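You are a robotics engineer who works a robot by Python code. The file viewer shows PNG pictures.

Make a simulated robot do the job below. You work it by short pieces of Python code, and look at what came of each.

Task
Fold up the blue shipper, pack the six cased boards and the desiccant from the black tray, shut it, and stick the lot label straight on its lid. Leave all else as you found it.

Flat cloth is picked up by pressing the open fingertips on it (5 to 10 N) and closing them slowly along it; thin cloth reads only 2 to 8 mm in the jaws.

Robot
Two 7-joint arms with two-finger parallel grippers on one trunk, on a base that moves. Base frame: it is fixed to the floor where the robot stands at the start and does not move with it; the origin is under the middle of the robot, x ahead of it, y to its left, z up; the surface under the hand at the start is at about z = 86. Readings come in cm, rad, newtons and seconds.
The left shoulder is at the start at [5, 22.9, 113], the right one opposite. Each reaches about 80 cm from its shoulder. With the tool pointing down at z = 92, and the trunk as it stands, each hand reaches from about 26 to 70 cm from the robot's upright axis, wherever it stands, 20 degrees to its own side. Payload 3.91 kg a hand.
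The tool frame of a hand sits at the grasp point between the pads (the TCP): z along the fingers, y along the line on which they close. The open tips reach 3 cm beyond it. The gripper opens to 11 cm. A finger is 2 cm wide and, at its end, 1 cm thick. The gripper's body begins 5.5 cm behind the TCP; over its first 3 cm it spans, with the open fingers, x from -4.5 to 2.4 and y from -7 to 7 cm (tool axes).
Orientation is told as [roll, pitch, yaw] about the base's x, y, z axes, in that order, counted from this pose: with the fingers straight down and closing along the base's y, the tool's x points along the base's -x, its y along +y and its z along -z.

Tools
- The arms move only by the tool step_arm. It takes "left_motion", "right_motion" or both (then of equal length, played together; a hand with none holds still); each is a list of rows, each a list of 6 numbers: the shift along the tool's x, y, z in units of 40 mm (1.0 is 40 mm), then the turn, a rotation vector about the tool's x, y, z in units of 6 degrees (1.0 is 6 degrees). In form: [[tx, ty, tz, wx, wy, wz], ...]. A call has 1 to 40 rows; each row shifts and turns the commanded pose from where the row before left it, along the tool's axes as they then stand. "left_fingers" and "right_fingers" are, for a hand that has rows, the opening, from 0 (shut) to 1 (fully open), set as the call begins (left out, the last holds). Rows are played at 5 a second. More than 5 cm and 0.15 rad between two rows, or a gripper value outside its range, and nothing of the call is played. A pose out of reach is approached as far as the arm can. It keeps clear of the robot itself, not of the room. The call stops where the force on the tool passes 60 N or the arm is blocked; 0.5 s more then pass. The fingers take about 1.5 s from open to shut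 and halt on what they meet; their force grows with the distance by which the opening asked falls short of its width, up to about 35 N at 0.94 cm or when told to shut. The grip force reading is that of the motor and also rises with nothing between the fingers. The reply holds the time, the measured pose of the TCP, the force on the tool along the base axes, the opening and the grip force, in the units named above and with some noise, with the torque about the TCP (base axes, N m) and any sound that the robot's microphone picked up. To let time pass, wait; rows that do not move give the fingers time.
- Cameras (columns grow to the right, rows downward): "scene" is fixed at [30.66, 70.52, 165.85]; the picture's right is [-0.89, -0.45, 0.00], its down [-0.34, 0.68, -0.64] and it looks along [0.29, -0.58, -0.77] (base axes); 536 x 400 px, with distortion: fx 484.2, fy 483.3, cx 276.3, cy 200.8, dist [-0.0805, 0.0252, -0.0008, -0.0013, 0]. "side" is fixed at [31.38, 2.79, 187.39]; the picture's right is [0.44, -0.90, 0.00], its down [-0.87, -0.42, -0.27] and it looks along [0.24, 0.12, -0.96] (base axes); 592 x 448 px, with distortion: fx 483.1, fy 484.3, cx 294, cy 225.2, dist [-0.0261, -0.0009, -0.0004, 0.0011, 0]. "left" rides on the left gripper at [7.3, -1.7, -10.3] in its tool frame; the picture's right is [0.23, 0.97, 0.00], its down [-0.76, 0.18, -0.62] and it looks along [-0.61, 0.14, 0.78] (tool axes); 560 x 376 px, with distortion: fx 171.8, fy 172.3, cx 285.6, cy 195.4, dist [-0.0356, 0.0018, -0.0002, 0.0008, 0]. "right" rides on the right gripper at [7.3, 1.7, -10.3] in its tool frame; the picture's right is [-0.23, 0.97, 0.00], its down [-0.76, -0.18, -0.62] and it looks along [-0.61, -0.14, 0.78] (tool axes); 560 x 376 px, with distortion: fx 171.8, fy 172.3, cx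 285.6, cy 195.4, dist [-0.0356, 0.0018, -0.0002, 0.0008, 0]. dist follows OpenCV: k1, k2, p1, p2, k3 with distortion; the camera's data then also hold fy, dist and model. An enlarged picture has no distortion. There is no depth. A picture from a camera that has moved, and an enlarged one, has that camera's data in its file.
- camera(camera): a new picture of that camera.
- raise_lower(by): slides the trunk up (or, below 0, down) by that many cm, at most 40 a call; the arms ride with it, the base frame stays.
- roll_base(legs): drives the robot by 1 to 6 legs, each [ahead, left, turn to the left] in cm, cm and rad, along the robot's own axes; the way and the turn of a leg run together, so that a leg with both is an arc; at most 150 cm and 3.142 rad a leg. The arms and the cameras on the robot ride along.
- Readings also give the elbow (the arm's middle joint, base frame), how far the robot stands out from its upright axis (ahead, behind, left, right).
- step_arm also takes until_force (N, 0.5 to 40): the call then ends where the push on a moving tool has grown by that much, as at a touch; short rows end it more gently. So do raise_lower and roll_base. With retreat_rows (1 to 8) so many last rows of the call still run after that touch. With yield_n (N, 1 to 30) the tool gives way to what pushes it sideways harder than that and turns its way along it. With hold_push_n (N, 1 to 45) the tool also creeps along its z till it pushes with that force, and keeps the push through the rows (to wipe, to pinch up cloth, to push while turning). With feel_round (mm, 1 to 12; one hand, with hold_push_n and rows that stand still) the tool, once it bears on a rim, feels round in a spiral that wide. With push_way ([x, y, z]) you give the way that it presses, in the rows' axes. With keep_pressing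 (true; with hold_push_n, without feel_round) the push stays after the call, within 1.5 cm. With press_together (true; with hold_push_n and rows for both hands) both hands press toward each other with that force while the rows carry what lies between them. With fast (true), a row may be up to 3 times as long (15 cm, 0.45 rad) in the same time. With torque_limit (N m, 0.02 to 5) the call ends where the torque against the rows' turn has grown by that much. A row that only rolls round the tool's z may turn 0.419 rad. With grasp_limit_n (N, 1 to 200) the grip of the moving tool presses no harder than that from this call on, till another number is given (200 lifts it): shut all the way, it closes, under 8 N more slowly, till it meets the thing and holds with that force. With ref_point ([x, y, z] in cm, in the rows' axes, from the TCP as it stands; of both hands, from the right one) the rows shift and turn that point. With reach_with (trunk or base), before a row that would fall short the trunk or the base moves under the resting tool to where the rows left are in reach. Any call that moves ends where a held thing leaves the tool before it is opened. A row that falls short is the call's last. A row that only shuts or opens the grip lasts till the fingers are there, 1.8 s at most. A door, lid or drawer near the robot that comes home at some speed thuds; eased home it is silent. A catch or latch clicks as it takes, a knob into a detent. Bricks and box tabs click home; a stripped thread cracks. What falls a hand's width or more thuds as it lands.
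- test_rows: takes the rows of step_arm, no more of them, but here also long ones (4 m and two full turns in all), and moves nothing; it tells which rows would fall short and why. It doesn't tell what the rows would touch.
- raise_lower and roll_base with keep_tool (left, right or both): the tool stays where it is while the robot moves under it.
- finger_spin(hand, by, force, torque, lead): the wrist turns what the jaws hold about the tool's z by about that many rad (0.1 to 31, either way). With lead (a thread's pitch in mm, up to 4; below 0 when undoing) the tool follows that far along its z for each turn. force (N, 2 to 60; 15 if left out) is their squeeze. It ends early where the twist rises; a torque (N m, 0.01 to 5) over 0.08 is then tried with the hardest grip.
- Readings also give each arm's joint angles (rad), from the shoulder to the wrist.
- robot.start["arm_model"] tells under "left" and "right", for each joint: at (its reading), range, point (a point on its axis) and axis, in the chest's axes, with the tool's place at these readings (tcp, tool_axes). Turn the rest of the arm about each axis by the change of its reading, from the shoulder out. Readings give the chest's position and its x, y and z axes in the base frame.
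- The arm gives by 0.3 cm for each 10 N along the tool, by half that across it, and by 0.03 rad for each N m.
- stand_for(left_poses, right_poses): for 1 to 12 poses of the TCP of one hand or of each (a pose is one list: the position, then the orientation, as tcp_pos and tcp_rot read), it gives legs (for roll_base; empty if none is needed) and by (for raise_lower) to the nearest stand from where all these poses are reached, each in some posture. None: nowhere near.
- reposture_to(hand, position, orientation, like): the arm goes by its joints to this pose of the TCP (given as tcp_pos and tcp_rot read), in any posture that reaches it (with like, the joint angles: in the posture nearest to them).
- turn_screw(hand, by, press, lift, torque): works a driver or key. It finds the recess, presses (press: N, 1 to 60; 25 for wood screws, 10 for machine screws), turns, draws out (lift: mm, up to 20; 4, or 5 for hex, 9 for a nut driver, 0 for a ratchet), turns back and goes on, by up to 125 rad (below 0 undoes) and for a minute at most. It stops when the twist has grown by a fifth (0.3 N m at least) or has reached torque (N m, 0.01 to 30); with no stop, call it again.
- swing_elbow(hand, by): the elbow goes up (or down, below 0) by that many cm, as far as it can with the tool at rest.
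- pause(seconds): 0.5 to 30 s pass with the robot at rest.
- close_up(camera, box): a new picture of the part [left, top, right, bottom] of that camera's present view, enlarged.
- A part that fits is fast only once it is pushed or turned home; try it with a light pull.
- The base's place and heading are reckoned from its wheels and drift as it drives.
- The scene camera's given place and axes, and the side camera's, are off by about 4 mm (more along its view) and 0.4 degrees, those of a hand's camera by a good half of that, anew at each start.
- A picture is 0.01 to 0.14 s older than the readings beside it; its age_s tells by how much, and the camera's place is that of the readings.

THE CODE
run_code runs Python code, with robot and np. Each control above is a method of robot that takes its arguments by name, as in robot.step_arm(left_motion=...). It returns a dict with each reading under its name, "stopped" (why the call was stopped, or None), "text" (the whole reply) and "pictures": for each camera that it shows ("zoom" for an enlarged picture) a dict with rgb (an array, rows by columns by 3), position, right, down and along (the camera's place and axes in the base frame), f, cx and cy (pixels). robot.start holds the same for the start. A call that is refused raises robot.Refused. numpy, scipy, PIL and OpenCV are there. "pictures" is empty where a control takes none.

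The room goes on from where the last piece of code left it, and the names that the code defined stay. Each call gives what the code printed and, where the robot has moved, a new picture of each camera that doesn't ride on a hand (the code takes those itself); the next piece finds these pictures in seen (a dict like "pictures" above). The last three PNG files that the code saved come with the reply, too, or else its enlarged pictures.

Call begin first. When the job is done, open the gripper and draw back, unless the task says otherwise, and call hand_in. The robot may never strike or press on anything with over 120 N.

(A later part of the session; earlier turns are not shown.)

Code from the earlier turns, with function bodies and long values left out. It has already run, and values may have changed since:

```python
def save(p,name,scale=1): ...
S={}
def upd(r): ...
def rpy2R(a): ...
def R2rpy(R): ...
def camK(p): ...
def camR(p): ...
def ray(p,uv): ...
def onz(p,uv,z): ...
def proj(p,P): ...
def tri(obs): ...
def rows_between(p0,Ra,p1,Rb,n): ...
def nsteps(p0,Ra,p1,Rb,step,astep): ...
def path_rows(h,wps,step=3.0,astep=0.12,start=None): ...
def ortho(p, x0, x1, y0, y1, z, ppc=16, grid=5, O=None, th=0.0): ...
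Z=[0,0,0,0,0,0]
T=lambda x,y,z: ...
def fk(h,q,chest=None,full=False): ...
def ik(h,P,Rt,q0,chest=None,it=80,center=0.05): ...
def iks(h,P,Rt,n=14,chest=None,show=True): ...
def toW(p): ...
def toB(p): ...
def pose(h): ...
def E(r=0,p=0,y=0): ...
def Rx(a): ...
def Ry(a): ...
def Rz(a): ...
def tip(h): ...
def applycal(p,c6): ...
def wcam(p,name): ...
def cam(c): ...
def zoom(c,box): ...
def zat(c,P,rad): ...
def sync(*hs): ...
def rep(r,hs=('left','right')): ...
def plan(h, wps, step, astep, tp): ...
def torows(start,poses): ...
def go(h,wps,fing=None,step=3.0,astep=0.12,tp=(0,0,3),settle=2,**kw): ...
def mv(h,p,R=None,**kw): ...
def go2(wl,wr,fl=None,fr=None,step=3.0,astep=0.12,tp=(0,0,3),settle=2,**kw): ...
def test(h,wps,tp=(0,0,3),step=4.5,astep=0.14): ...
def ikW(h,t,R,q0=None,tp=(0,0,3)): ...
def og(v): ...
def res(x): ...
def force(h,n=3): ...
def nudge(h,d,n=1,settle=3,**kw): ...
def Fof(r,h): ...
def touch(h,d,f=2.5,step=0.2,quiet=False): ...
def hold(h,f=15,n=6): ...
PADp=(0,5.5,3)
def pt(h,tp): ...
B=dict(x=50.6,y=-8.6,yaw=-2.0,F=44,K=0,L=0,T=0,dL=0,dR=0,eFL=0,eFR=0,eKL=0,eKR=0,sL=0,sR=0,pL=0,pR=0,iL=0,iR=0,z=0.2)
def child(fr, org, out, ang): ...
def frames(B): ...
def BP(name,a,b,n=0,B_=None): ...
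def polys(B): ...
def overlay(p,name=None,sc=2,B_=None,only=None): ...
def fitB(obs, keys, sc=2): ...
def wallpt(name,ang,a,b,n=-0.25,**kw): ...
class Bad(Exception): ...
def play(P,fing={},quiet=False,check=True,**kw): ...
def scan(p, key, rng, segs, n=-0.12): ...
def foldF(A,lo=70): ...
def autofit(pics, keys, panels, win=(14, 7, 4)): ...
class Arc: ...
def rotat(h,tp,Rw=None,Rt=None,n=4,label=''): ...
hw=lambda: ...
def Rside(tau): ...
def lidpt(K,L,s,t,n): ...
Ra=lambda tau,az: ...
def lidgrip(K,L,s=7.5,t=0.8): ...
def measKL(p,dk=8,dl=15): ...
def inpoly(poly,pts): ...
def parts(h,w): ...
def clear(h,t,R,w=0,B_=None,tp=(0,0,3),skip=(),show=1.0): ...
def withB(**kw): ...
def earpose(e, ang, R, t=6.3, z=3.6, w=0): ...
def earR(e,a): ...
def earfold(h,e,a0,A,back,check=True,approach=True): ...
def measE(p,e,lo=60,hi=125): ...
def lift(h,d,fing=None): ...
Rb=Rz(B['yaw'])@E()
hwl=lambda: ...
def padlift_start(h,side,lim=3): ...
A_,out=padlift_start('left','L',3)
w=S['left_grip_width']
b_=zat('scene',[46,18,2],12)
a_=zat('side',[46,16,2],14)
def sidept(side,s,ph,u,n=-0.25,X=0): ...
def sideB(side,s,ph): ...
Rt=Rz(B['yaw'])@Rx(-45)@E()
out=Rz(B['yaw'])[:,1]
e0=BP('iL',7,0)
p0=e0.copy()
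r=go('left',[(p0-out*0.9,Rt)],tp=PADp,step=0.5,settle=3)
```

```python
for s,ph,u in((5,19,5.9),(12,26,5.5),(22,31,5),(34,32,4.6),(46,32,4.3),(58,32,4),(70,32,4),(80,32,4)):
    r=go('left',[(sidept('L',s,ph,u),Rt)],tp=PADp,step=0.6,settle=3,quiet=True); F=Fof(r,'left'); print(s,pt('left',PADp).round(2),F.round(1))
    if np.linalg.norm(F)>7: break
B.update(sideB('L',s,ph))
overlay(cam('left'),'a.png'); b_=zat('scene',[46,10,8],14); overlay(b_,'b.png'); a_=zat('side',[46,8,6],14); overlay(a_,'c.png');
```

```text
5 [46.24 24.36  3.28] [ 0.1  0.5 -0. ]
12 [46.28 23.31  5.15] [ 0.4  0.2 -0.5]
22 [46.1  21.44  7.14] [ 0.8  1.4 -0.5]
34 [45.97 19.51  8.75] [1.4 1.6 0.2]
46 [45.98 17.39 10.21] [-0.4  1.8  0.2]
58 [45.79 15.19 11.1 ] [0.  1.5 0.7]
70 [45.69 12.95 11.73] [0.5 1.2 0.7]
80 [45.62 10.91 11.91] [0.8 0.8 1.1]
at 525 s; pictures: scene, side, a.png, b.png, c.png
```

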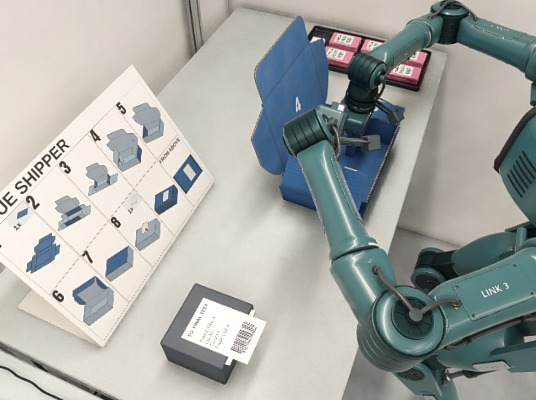

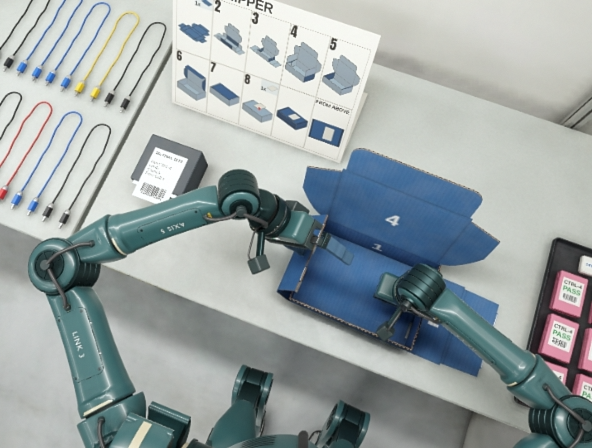

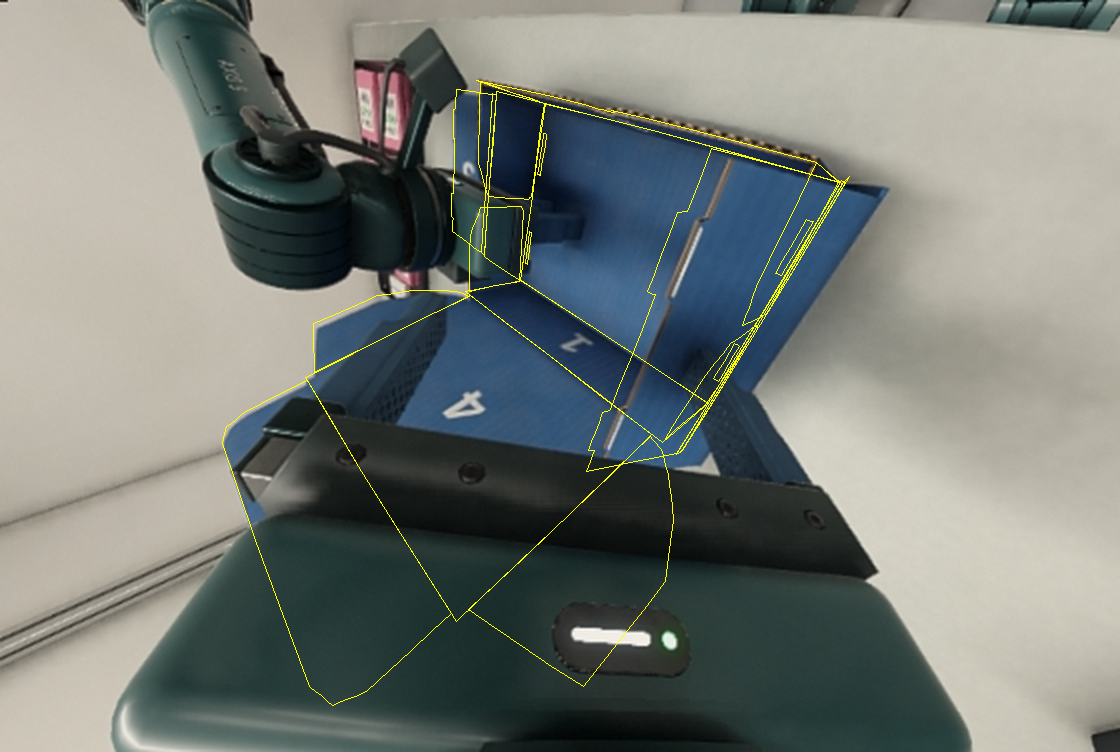

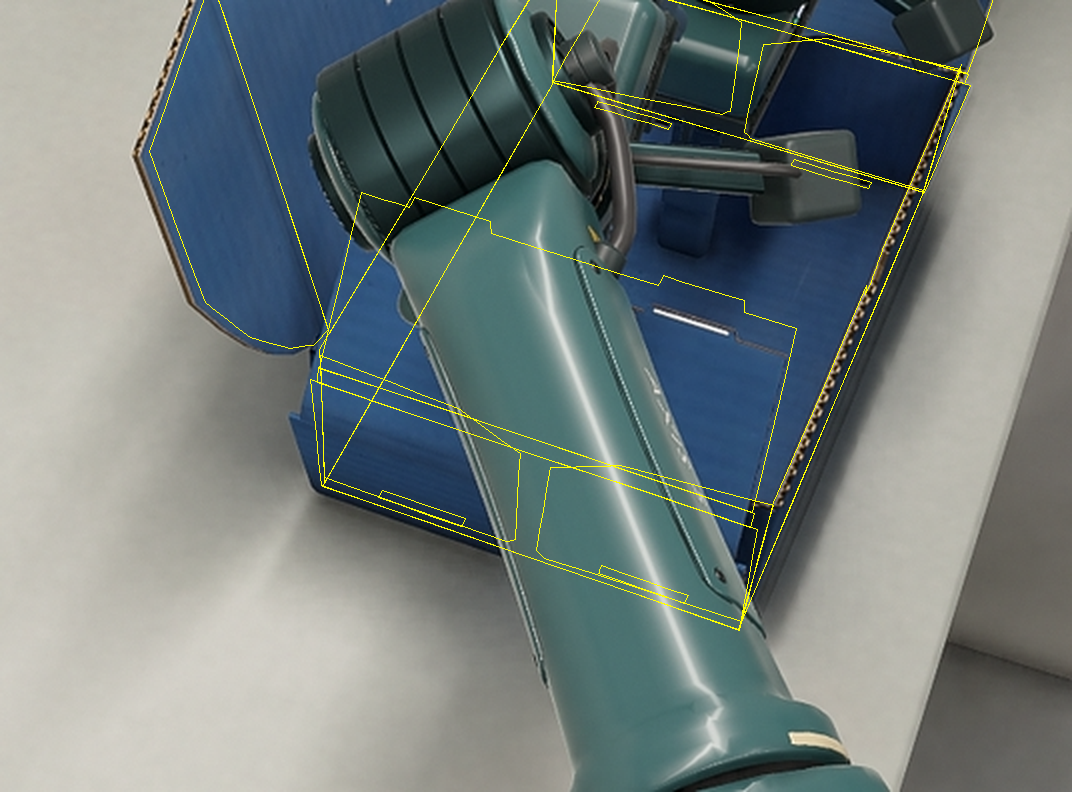

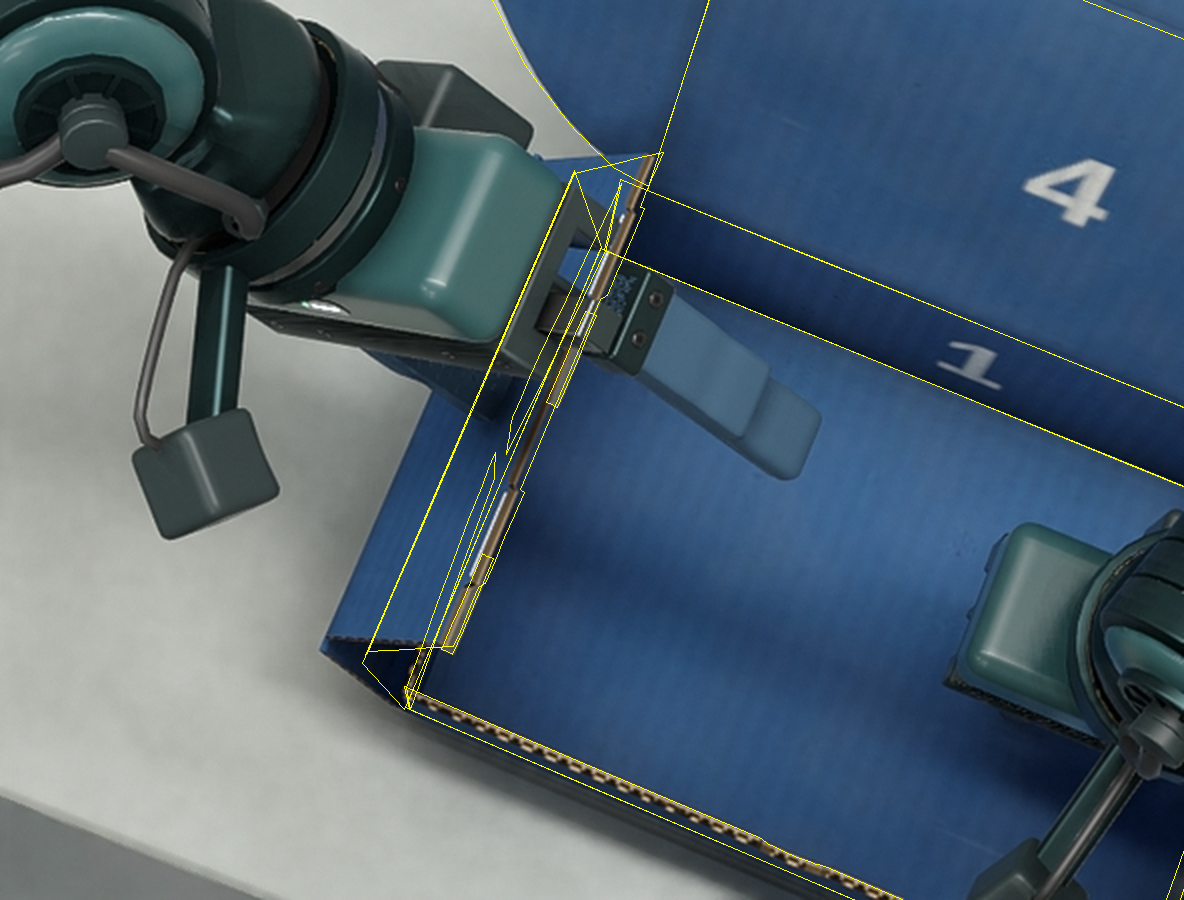

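```python
r=go('left',[(sidept('L',s,32,4.2),Rt) for s in(68,56,44,32)],tp=PADp,step=1.0)
r=go('left',[(pt('left',PADp)+out*7+[0,0,1],Rt),([44,36,12],Rb)],tp=PADp)
r=go('left',[([44,31,13],E(0,0,90)),([44,31,13],E(0,0,180)),([44,31,12],E(0,0,270))],fing=0.0,astep=0.14); sync('left')
B.update(sideB('L',38,24))
b_=zat('scene',[46,16,5],13); a_=zat('side',[46,12,4],14)
autofit([a_,b_],['sL','iL'],['iL','sL'],win=(25,14,7,4))
overlay(b_,'b.png'); overlay(a_,'a.png'); print(BP('iL',7,0),S['left_joint angles'])
```

```text
left tip [45.85 15.73 11.95] rpy [-44.8  -0.1  -2.7] F [-0.   0.1  0.3] M [-0.02 -0.02  0.01] w 11.0 g 0.0 elb [22. 49. 24.]
left tip [44.   30.44 11.92] rpy [-0.1  0.  -2.4] F [ 0.2  0.2 -0.1] M [-0.04  0.02 -0.01] w 11.0 g 0.1 elb [21. 49. 28.]
left tip [44.12 31.13 11.84] rpy [  0.1  -0.1 -90.1] F [ 0.2 -0.1 -0.1] M [-0.01 -0.04 -0.03] w 0.0 g 25.0 elb [20. 49. 31.]
{'sL': 40.75, 'iL': 14.83} n 57 med px 0.52
[45.80639248 19.41772077 12.09115227] [1.993, 1.045, -1.812, 1.775, -1.34, 1.653, 2.274]
at 538 s; pictures: scene, side, b.png, a.png
```

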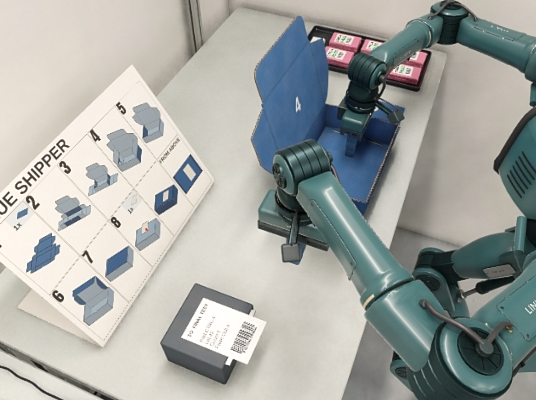

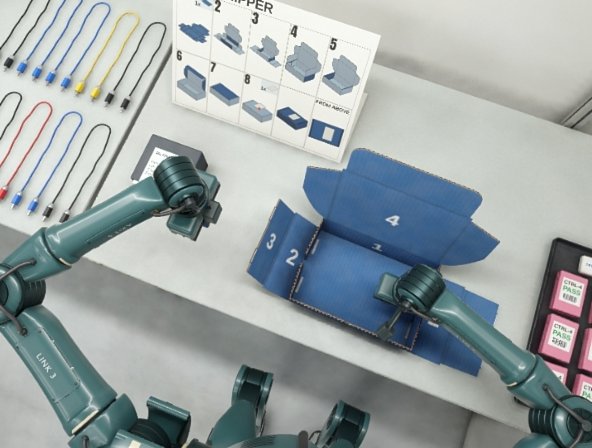

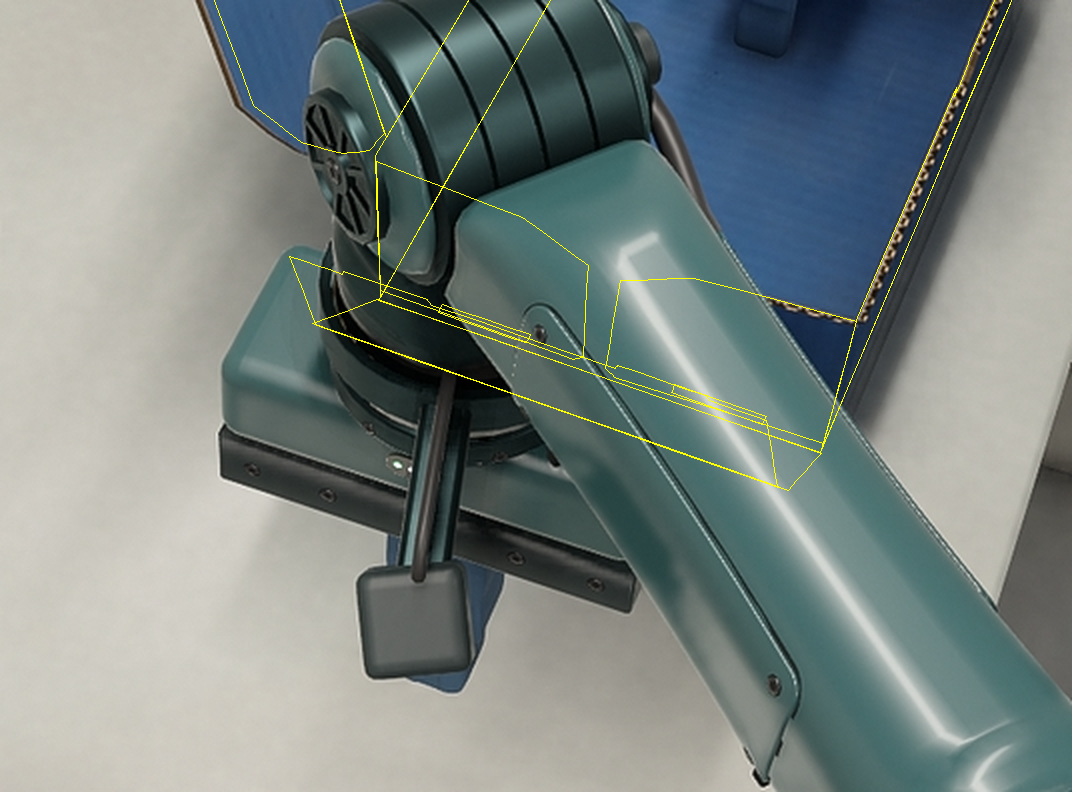

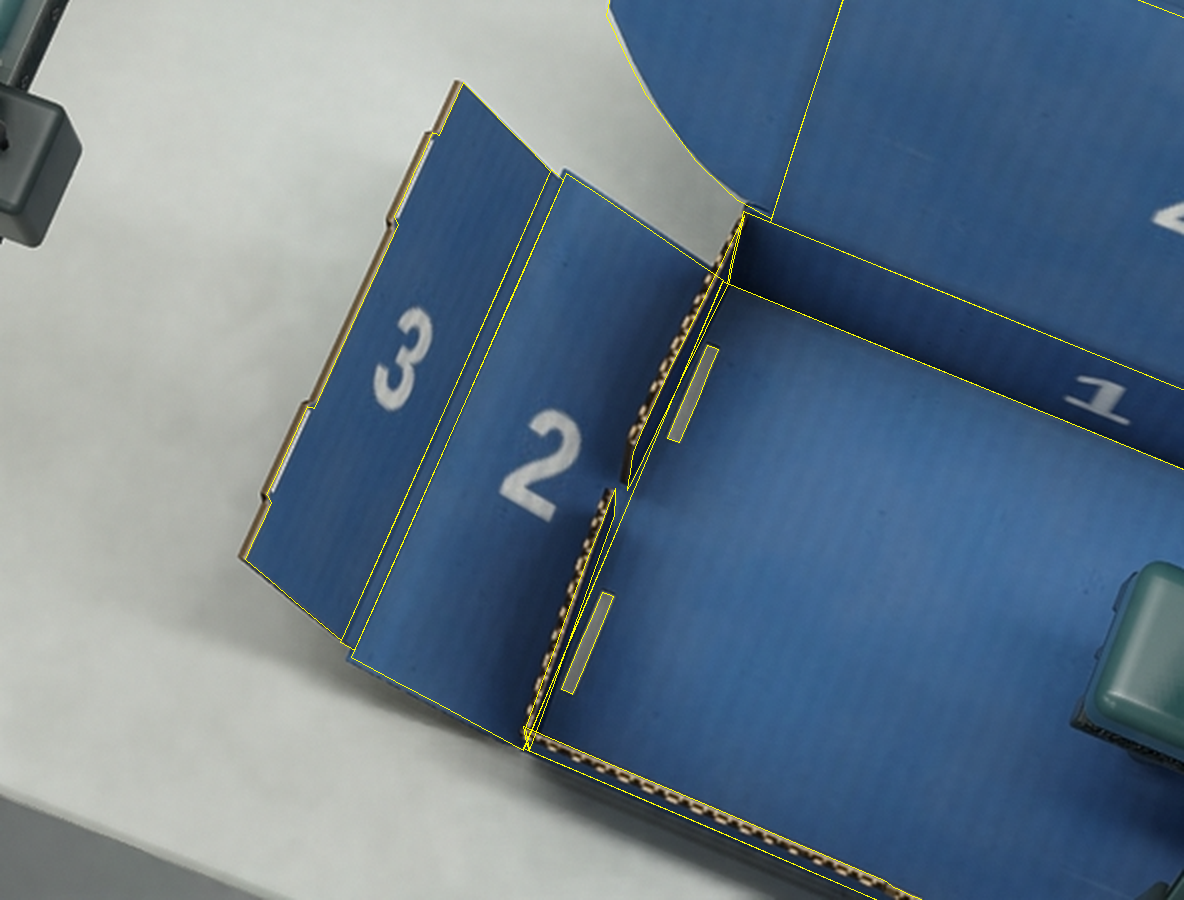

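```python
def sideR(side,tilt):
    s=1 if side=='L' else -1
    return Rz(B['yaw'])@Rx(-s*tilt)@E(0,0,-90*s)
def onpanel(name,a,b,R,Bb,rad=0.25):
    o,A,Bv,N=frames(Bb)[name]
    c=np.array([R@np.array([x,y,-rad]) for x in(-1+rad,1-rad) for y in(-1+rad,1-rad)])
    return o+A*a+Bv*b-N*(0.25+rad+(c@N).max())
def sidepose(side,s,ph,u,tilt,X=0):
    R=sideR(side,tilt); return onpanel('i'+side,u,X,R,sideB(side,s,ph)),R
plan1=[(34,27,2,45),(45,30,2,45),(60,32,2,45),(75,33,2,45),(84,34,2,45),(91,35,2,45)]
for q in plan1: print(q,sidepose('L',*q)[0].round(1),clear('left',*sidepose('L',*q),0,sideB('L',max(q[0],41),q[1]),skip=('iL',)))
P,R=sidepose('L',*plan1[0])
r=go('left',[(P+out*4+[0,0,2],R),(P,R)],step=1.5)
for q in plan1[1:]:
    r=go('left',[sidepose('L',*q)],step=0.5,settle=3,quiet=True); F=Fof(r,'left'); print(q,tip('left').round(2),F.round(1))
    if np.linalg.norm(F)>7: break
B.update(sideB('L',q[0],q[1]))
a_=zat('side',[46,8,6],12); overlay(a_,'c.png'); overlay(cam('left'),'a.png');
```

```text
(34, 27, 2, 45) [45.8 19.3  6.1] []
(45, 30, 2, 45) [45.7 17.8  7.7] []
(60, 32, 2, 45) [45.6 15.3  9.4] []
(75, 33, 2, 45) [45.5 12.6 10.2] []
(84, 34, 2, 45) [45.4 10.8 10.3] []
(91, 35, 2, 45) [45.4  9.5 10.1] []
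left tip [45.95 19.3   5.99] rpy [  0.1 -44.9 -92.4] F [ 0.2 -0.  -0.4] M [-0.01  0.01 -0.01] w 0.0 g 25.1 elb [21. 50. 25.]
(45, 30, 2, 45) [45.89 17.63  7.58] [ 0.1  0.5 -0.3]
(60, 32, 2, 45) [45.74 15.42  9.33] [0.2 0.6 0.1]
(75, 33, 2, 45) [45.53 12.57 10.1 ] [ 0.4  1.1 -0.4]
(84, 34, 2, 45) [45.52 10.86 10.37] [-0.6  1.2  0.2]
(91, 35, 2, 45) [45.45  9.38 10.2 ] [ 0.1  0.8 -0. ]
at 549 s; pictures: scene, side, c.png, a.png
```

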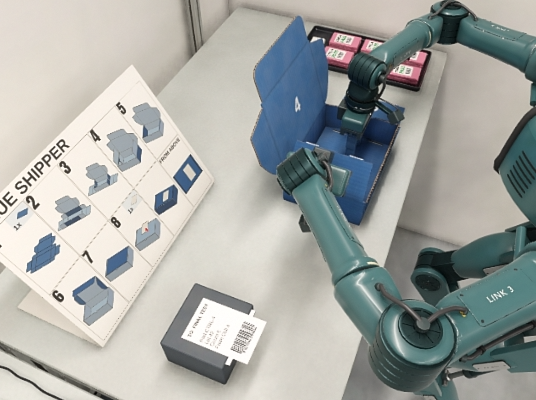

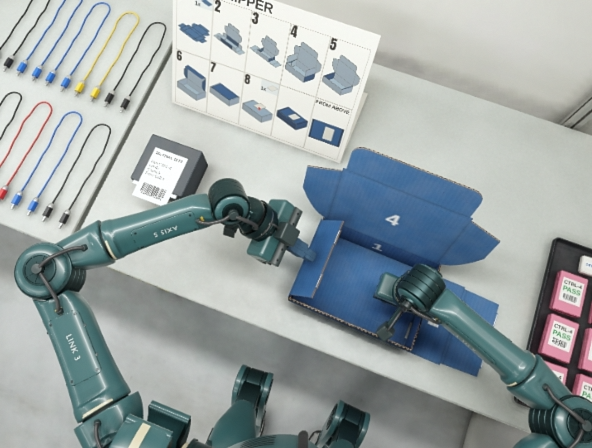

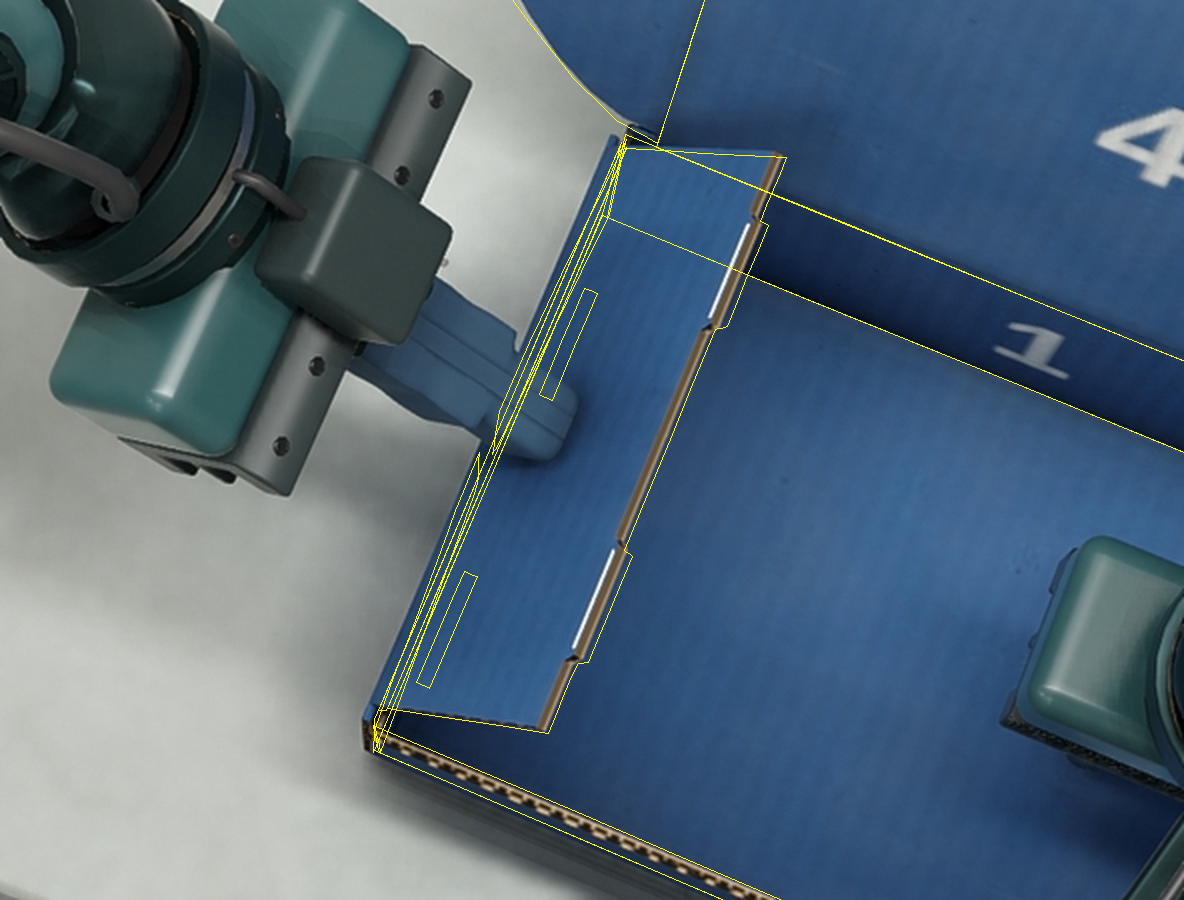

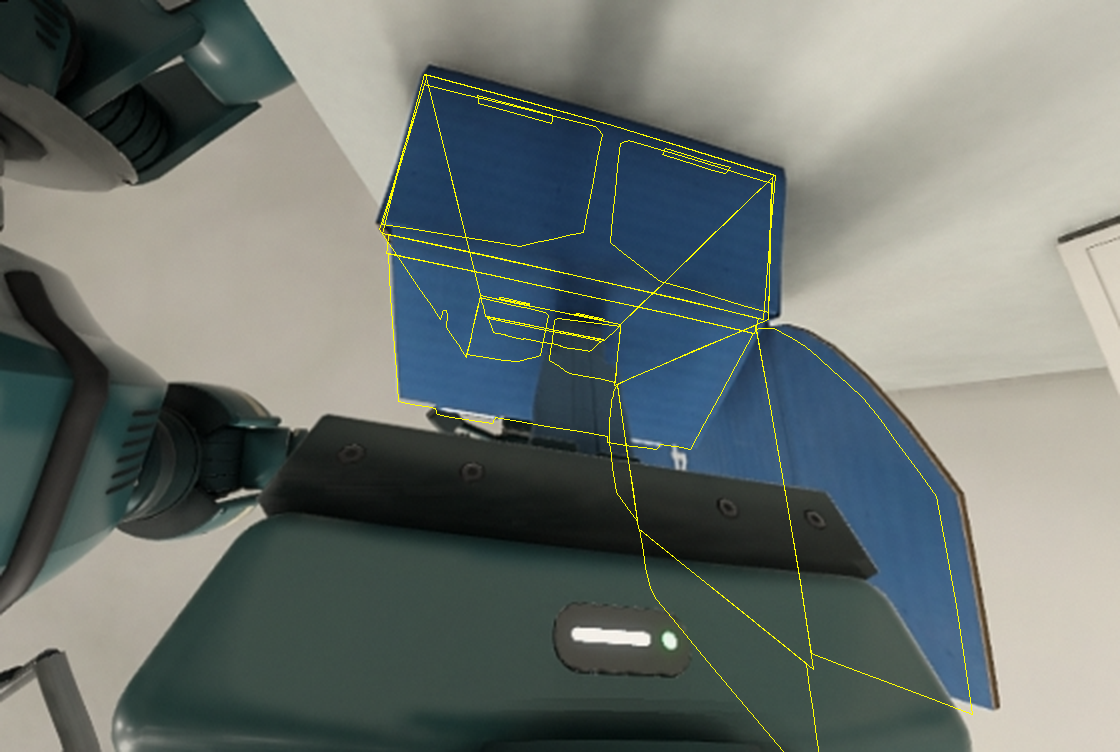

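```python
plan2=[(90.5,45,3.2,42),(90.5,60,4.3,35),(90.5,75,5,28),(90.5,90,5.2,20),(90.5,105,5.2,14),(90.5,120,5.2,8),(90.5,135,5.2,2)]
plan3=[(90,150,5.2,-4),(90,162,5.3,-8),(90,172,5.4,-9),(90,180,5.4,-9)]
for q in plan2+plan3: print(q,sidepose('L',*q)[0].round(1),clear('left',*sidepose('L',*q),0,sideB('L',q[0],q[1]),skip=('iL',),show=0.8))
for q in plan2:
    r=go('left',[sidepose('L',*q)],step=0.5,astep=0.05,settle=3,quiet=True); F=Fof(r,'left'); print(q,tip('left').round(2),F.round(1))
    if np.linalg.norm(F)>8: break
B.update(sideB('L',q[0],q[1]))
a_=zat('side',[46,8,6],12); overlay(a_,'c.png'); overlay(cam('left'),'a.png'); overlay(cam('right'),'b.png');
```

```text
(90.5, 45, 3.2, 42) [45.3  8.3 10.7] []
(90.5, 60, 4.3, 35) [45.3  6.7 10.7] []
(90.5, 75, 5, 28) [45.2  5.5  9.9] []
(90.5, 90, 5.2, 20) [45.2  4.9  8.6] []
(90.5, 105, 5.2, 14) [45.2  4.9  7.3] []
(90.5, 120, 5.2, 8) [45.2  5.1  6. ] []
(90.5, 135, 5.2, 2) [45.2  5.7  4.8] []
(90, 150, 5.2, -4) [45.3  6.6  3.8] []
(90, 162, 5.3, -8) [45.3  7.3  3. ] []
(90, 172, 5.4, -9) [45.3  8.1  2.5] []
(90, 180, 5.4, -9) [45.4  8.8  2.2] []
(90.5, 45, 3.2, 42) [45.43  8.32 10.77] [0.4 1.4 0.5]
(90.5, 60, 4.3, 35) [45.3   6.61 10.84] [0.1 2.  0.5]
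(90.5, 75, 5, 28) [45.08  5.49 10.  ] [0. 2. 2.]
(90.5, 90, 5.2, 20) [45.19  4.9   8.56] [-0.3  1.5  2.4]
(90.5, 105, 5.2, 14) [45.06  4.89  7.35] [ 0.6 -0.5  2.4]
(90.5, 120, 5.2, 8) [45.18  5.02  6.02] [-0.9 -1.1  1.9]
(90.5, 135, 5.2, 2) [45.25  5.54  5.05] [-1.  -0.6  2.8]
at 558 s; pictures: scene, side, c.png, a.png, b.png
```

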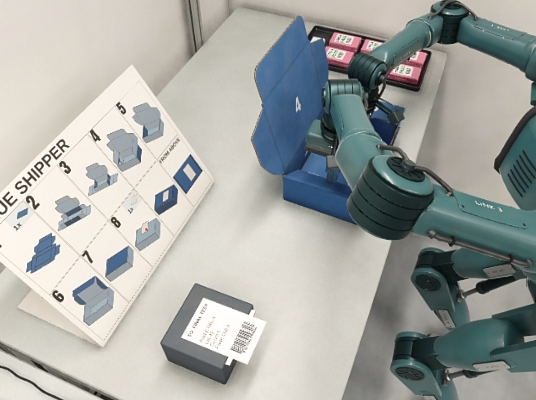

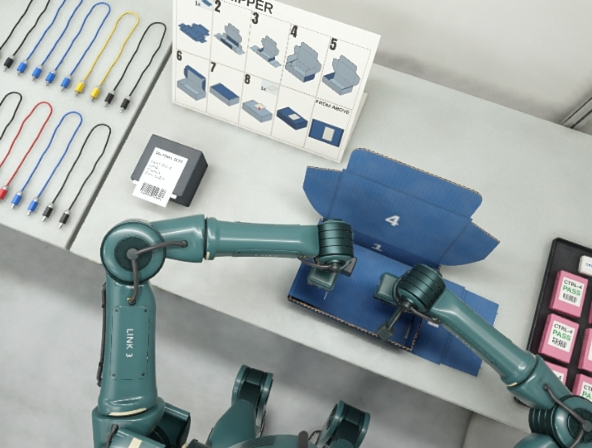

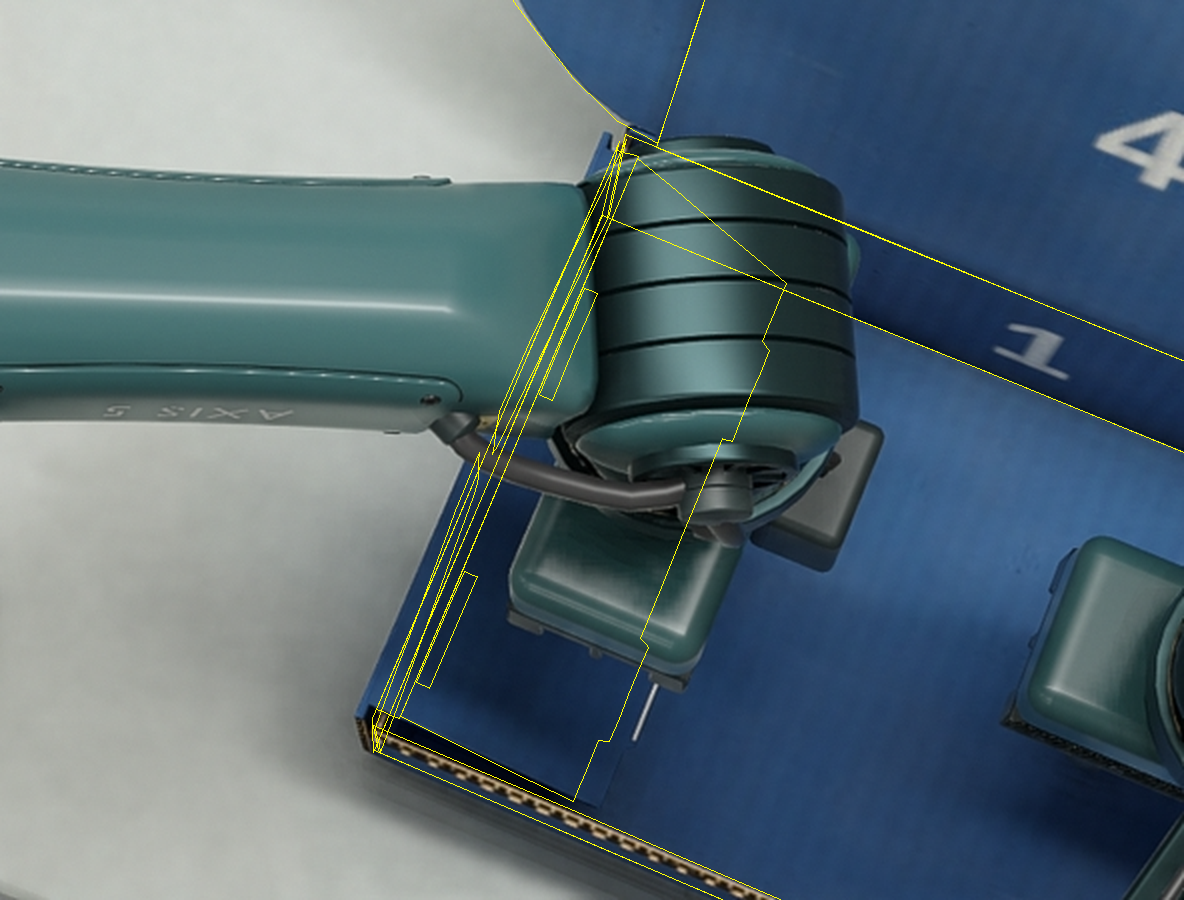

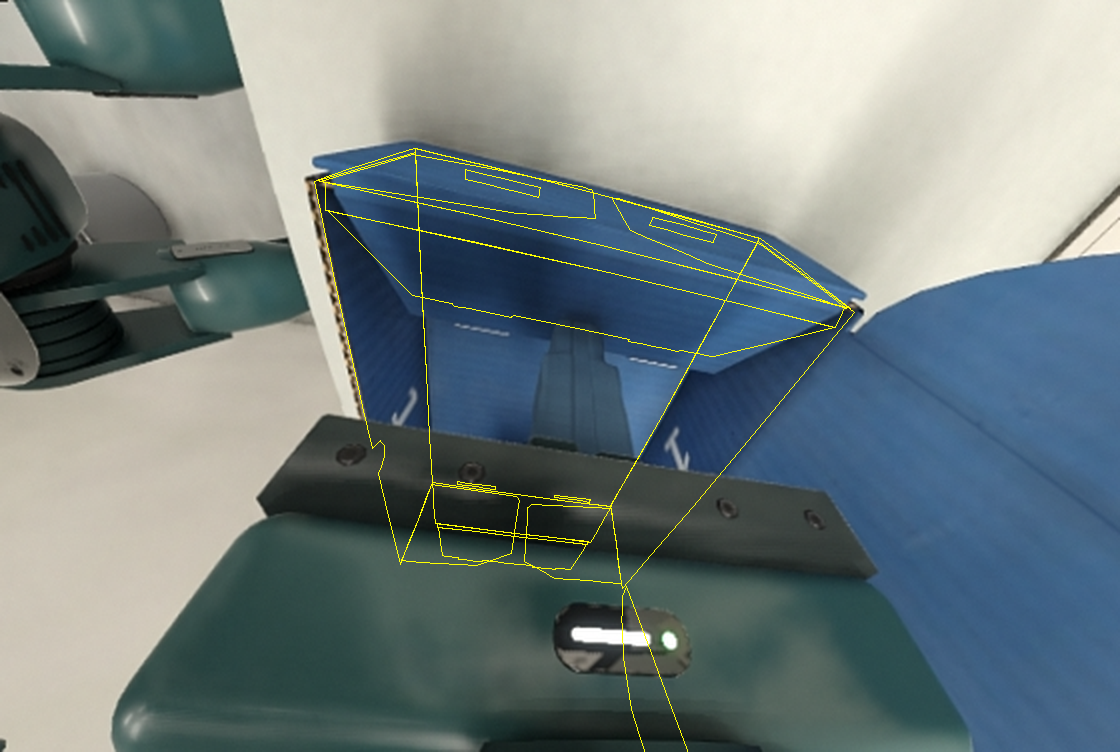

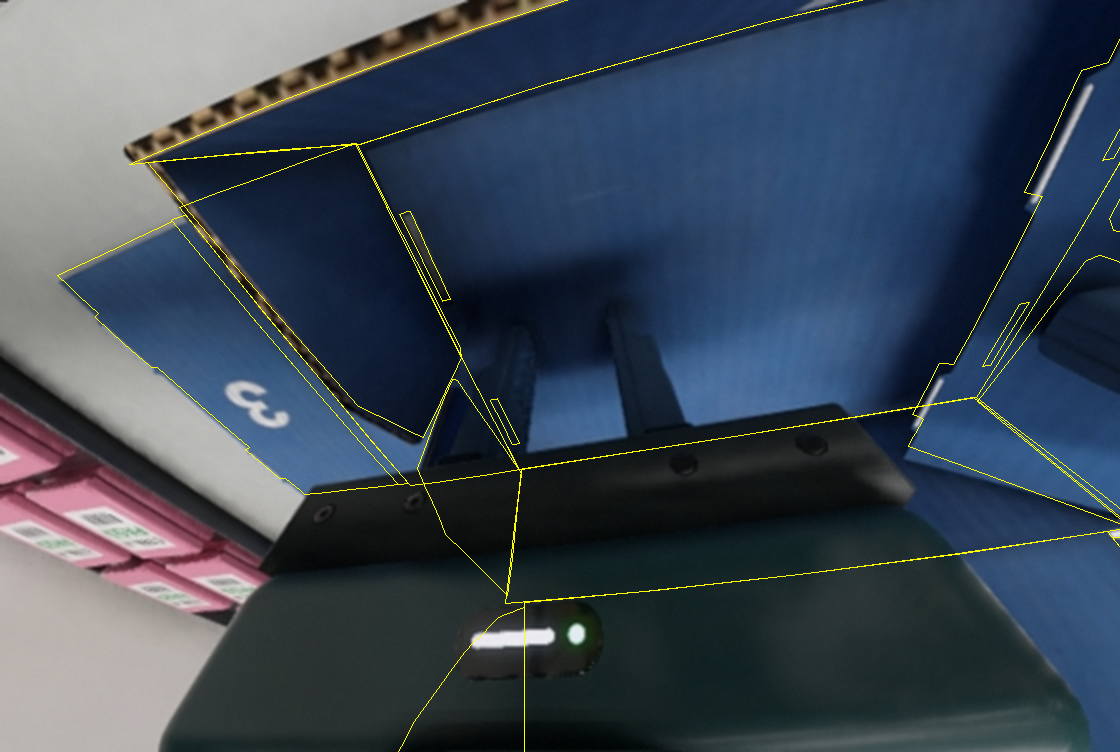

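```python
for q in [(90,143,5.2,-1),(90,151,5.2,-4),(90,158,5.3,-7),(90,165,5.3,-9),(90,171,5.4,-9),(90,176,5.4,-9),(90,180,5.4,-9)]:
    r=go('left',[sidepose('L',*q)],step=0.4,astep=0.05,settle=3,quiet=True); F=Fof(r,'left'); print(q,tip('left').round(2),F.round(1),Fof(r,'right').round(1),[l for l in r['text'].split('\n') if any(k in l for k in('click','sound','heard'))])
    if np.linalg.norm(F)>12: break
B.update(sideB('L',q[0],q[1]))
print(r['text'])
overlay(zat('left',BP('base',0,11)+[0,0,4],10),'a.png'); overlay(zoom('right',[400,0,560,260]),'b.png');
```

```text
(90, 143, 5.2, -1) [45.21  5.99  4.38] [ 0.4 -2.6  2. ] [-1.  -1.8 25.1] []
(90, 151, 5.2, -4) [45.1   6.43  3.78] [ 0.1 -2.6  2.1] [-0.4 -1.9 24.9] []
(90, 158, 5.3, -7) [45.32  6.85  3.32] [-0.2 -2.5  1.3] [-0.6 -1.8 24.9] []
(90, 165, 5.3, -9) [45.29  7.41  2.86] [ 0.  -3.   1.1] [-0.4 -1.5 25.4] []
(90, 171, 5.4, -9) [45.41  7.61  2.56] [-0.6 -7.   2.6] [-0.4 -0.9 24.9] []
(90, 176, 5.4, -9) [45.23  7.92  2.45] [ -0.2 -10.5   3.8] [-1.1  2.5 24.5] []
(90, 180, 5.4, -9) [45.28  8.    2.64] [ -0.4 -14.6   5.2] [-0.6  5.5 23.8] []
t: 565.6
left_tcp_pos: [50.42, 6.29, 91.69]
left_tcp_rot: [0.003, 0.142, -1.528]
left_ft_force: [0.7, -13.4, 4.7]
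left_mean force: [0.84, -14.63, 5.16]
left_moment: [-0.28, 0.01, -0.01]
left_grip_width: 0.0
left_grip_force: 25.3
left_joint angles: [1.943, 0.291, -2.056, 1.642, -1.276, 1.326, 2.731]
left_elbow: [36.15, 27.91, 120.47]
right_tcp_pos: [51.19, -10.65, 89.17]
right_tcp_rot: [0.005, -0.008, 0.049]
right_ft_force: [-1.4, 5.0, 23.4]
right_mean force: [-1.11, 5.39, 23.84]
right_still pressing with: 25
right_moment: [-0.22, 0.12, -0.03]
right_grip_width: 3.21
right_grip_force: 0.1
right_joint angles: [1.454, 0.545, -1.497, 1.761, -1.669, 1.595, -1.885]
right_elbow: [41.64, -39.26, 107.51]
left joints allow a turn about the tool's z of: [5.76, -0.524]
trunk travel left (down, up): [-32.4, 17.9]
robot x, y, heading: [6.19, -5.19, 0.101]
stands out: [51.2, 29.5, 36.8, 43.2]
chest position: [5.61, -5.09, 110.58]
chest axes: [[0.9955, 0.0944, 0.0023], [-0.0944, 0.9955, 0.0004], [-0.0022, -0.0006, 1.0]]
stops so far: 1
at 566 s; pictures: scene, side, a.png, b.png
```

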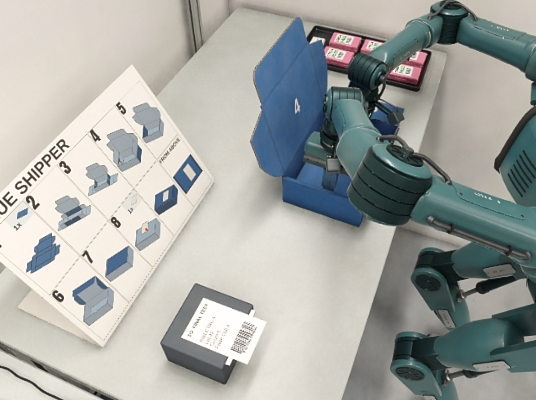

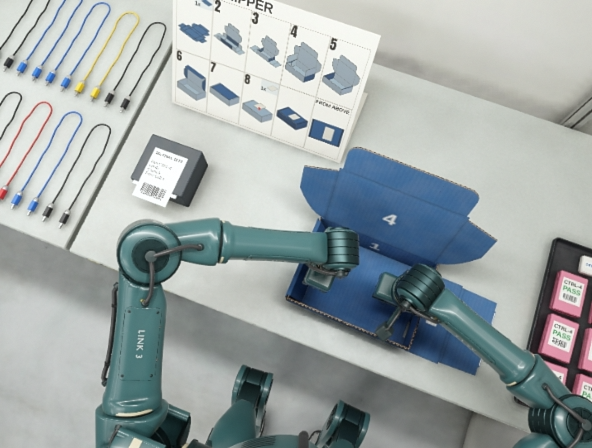

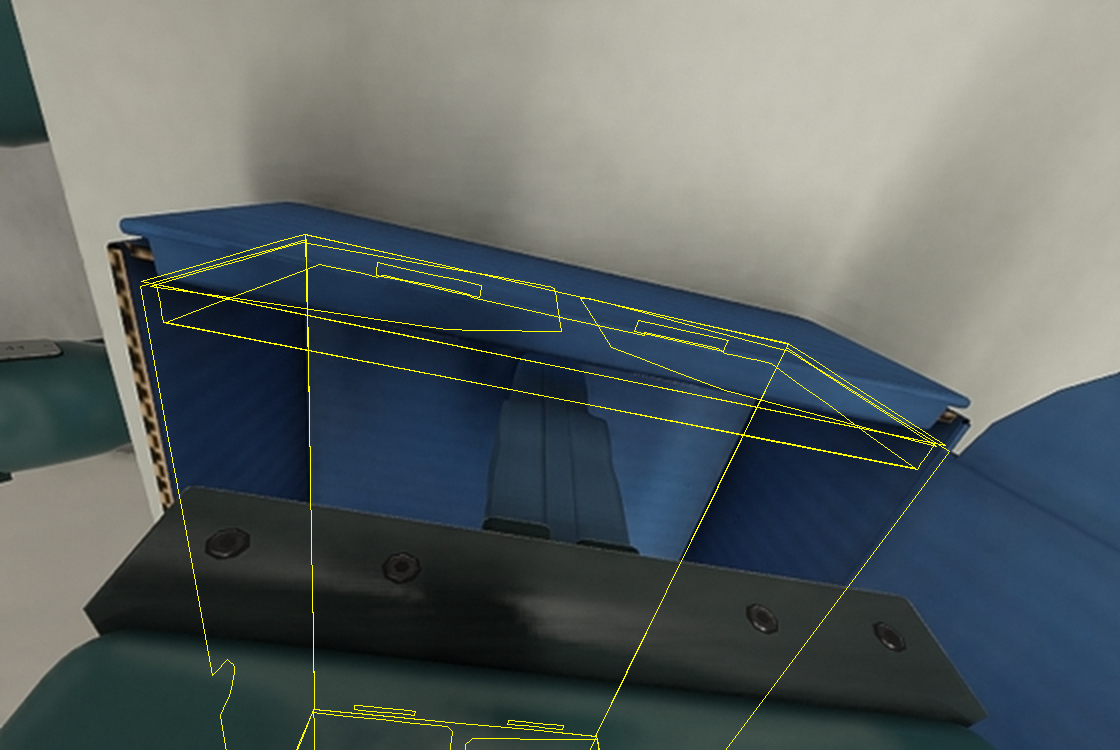

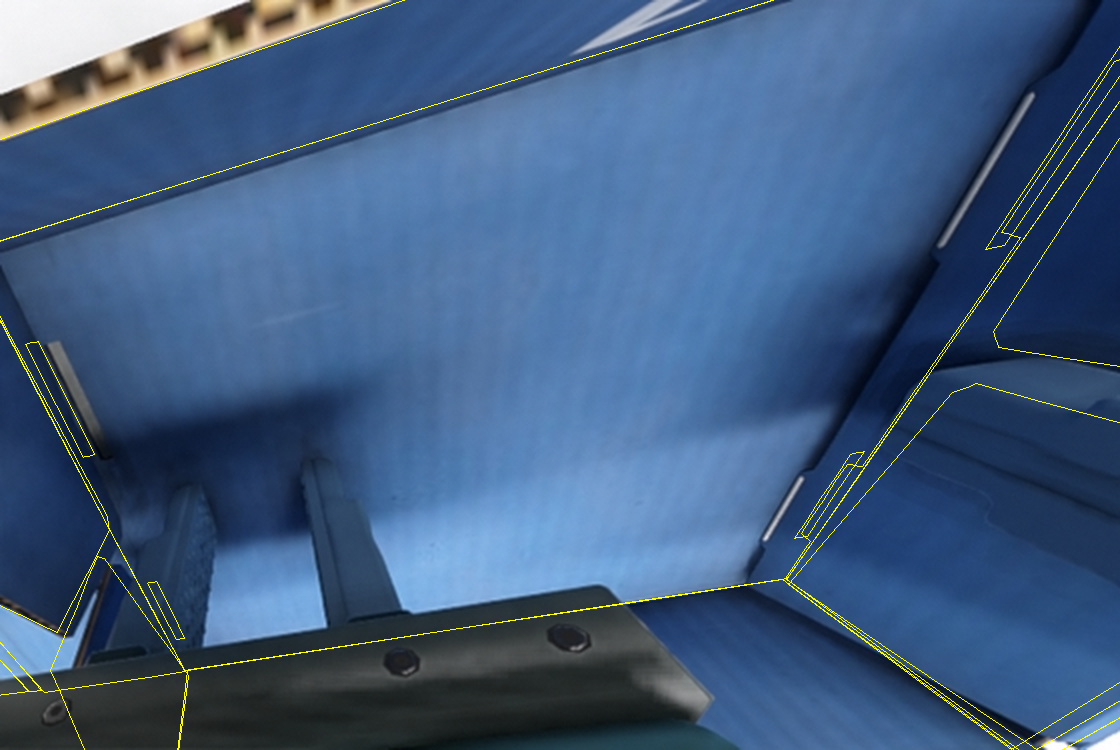

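```python
r=nudge('left',[0,-0.45,0.25],2); rep(r)
a_=zat('side',[46,-4,3],18); autofit([a_],['x','y','yaw'],['iR','slot1','slot3'],win=(8,4))
save(zoom('right',[470,10,560,140]),'a.png',2)
overlay(zat('side',BP('base',-8,12)+[0,0,6],3.5),'b.png')
overlay(zat('left',BP('base',-8,12.5)+[0,0,7.4],2.5),'c.png');
```

```text
left tip [45.3   7.99  2.64] rpy [  0.    8.8 -92.4] F [-0.1 -6.   2. ] M [-0.12 -0.01  0.02] w 0.0 g 25.2 elb [33. 30. 35.]
right tip [44.56 -9.36  0.09] rpy [ 0.2 -0.3 -2.1] F [-0.9  3.6 24.6] M [-0.15  0.13 -0.01] w 3.21 g 0.0 elb [ 33. -37.  21.]
{'x': 44.9, 'y': -1.98, 'yaw': -1.89} n 17 med px 0.13
at 567 s; pictures: scene, side, a.png, b.png, c.png
```

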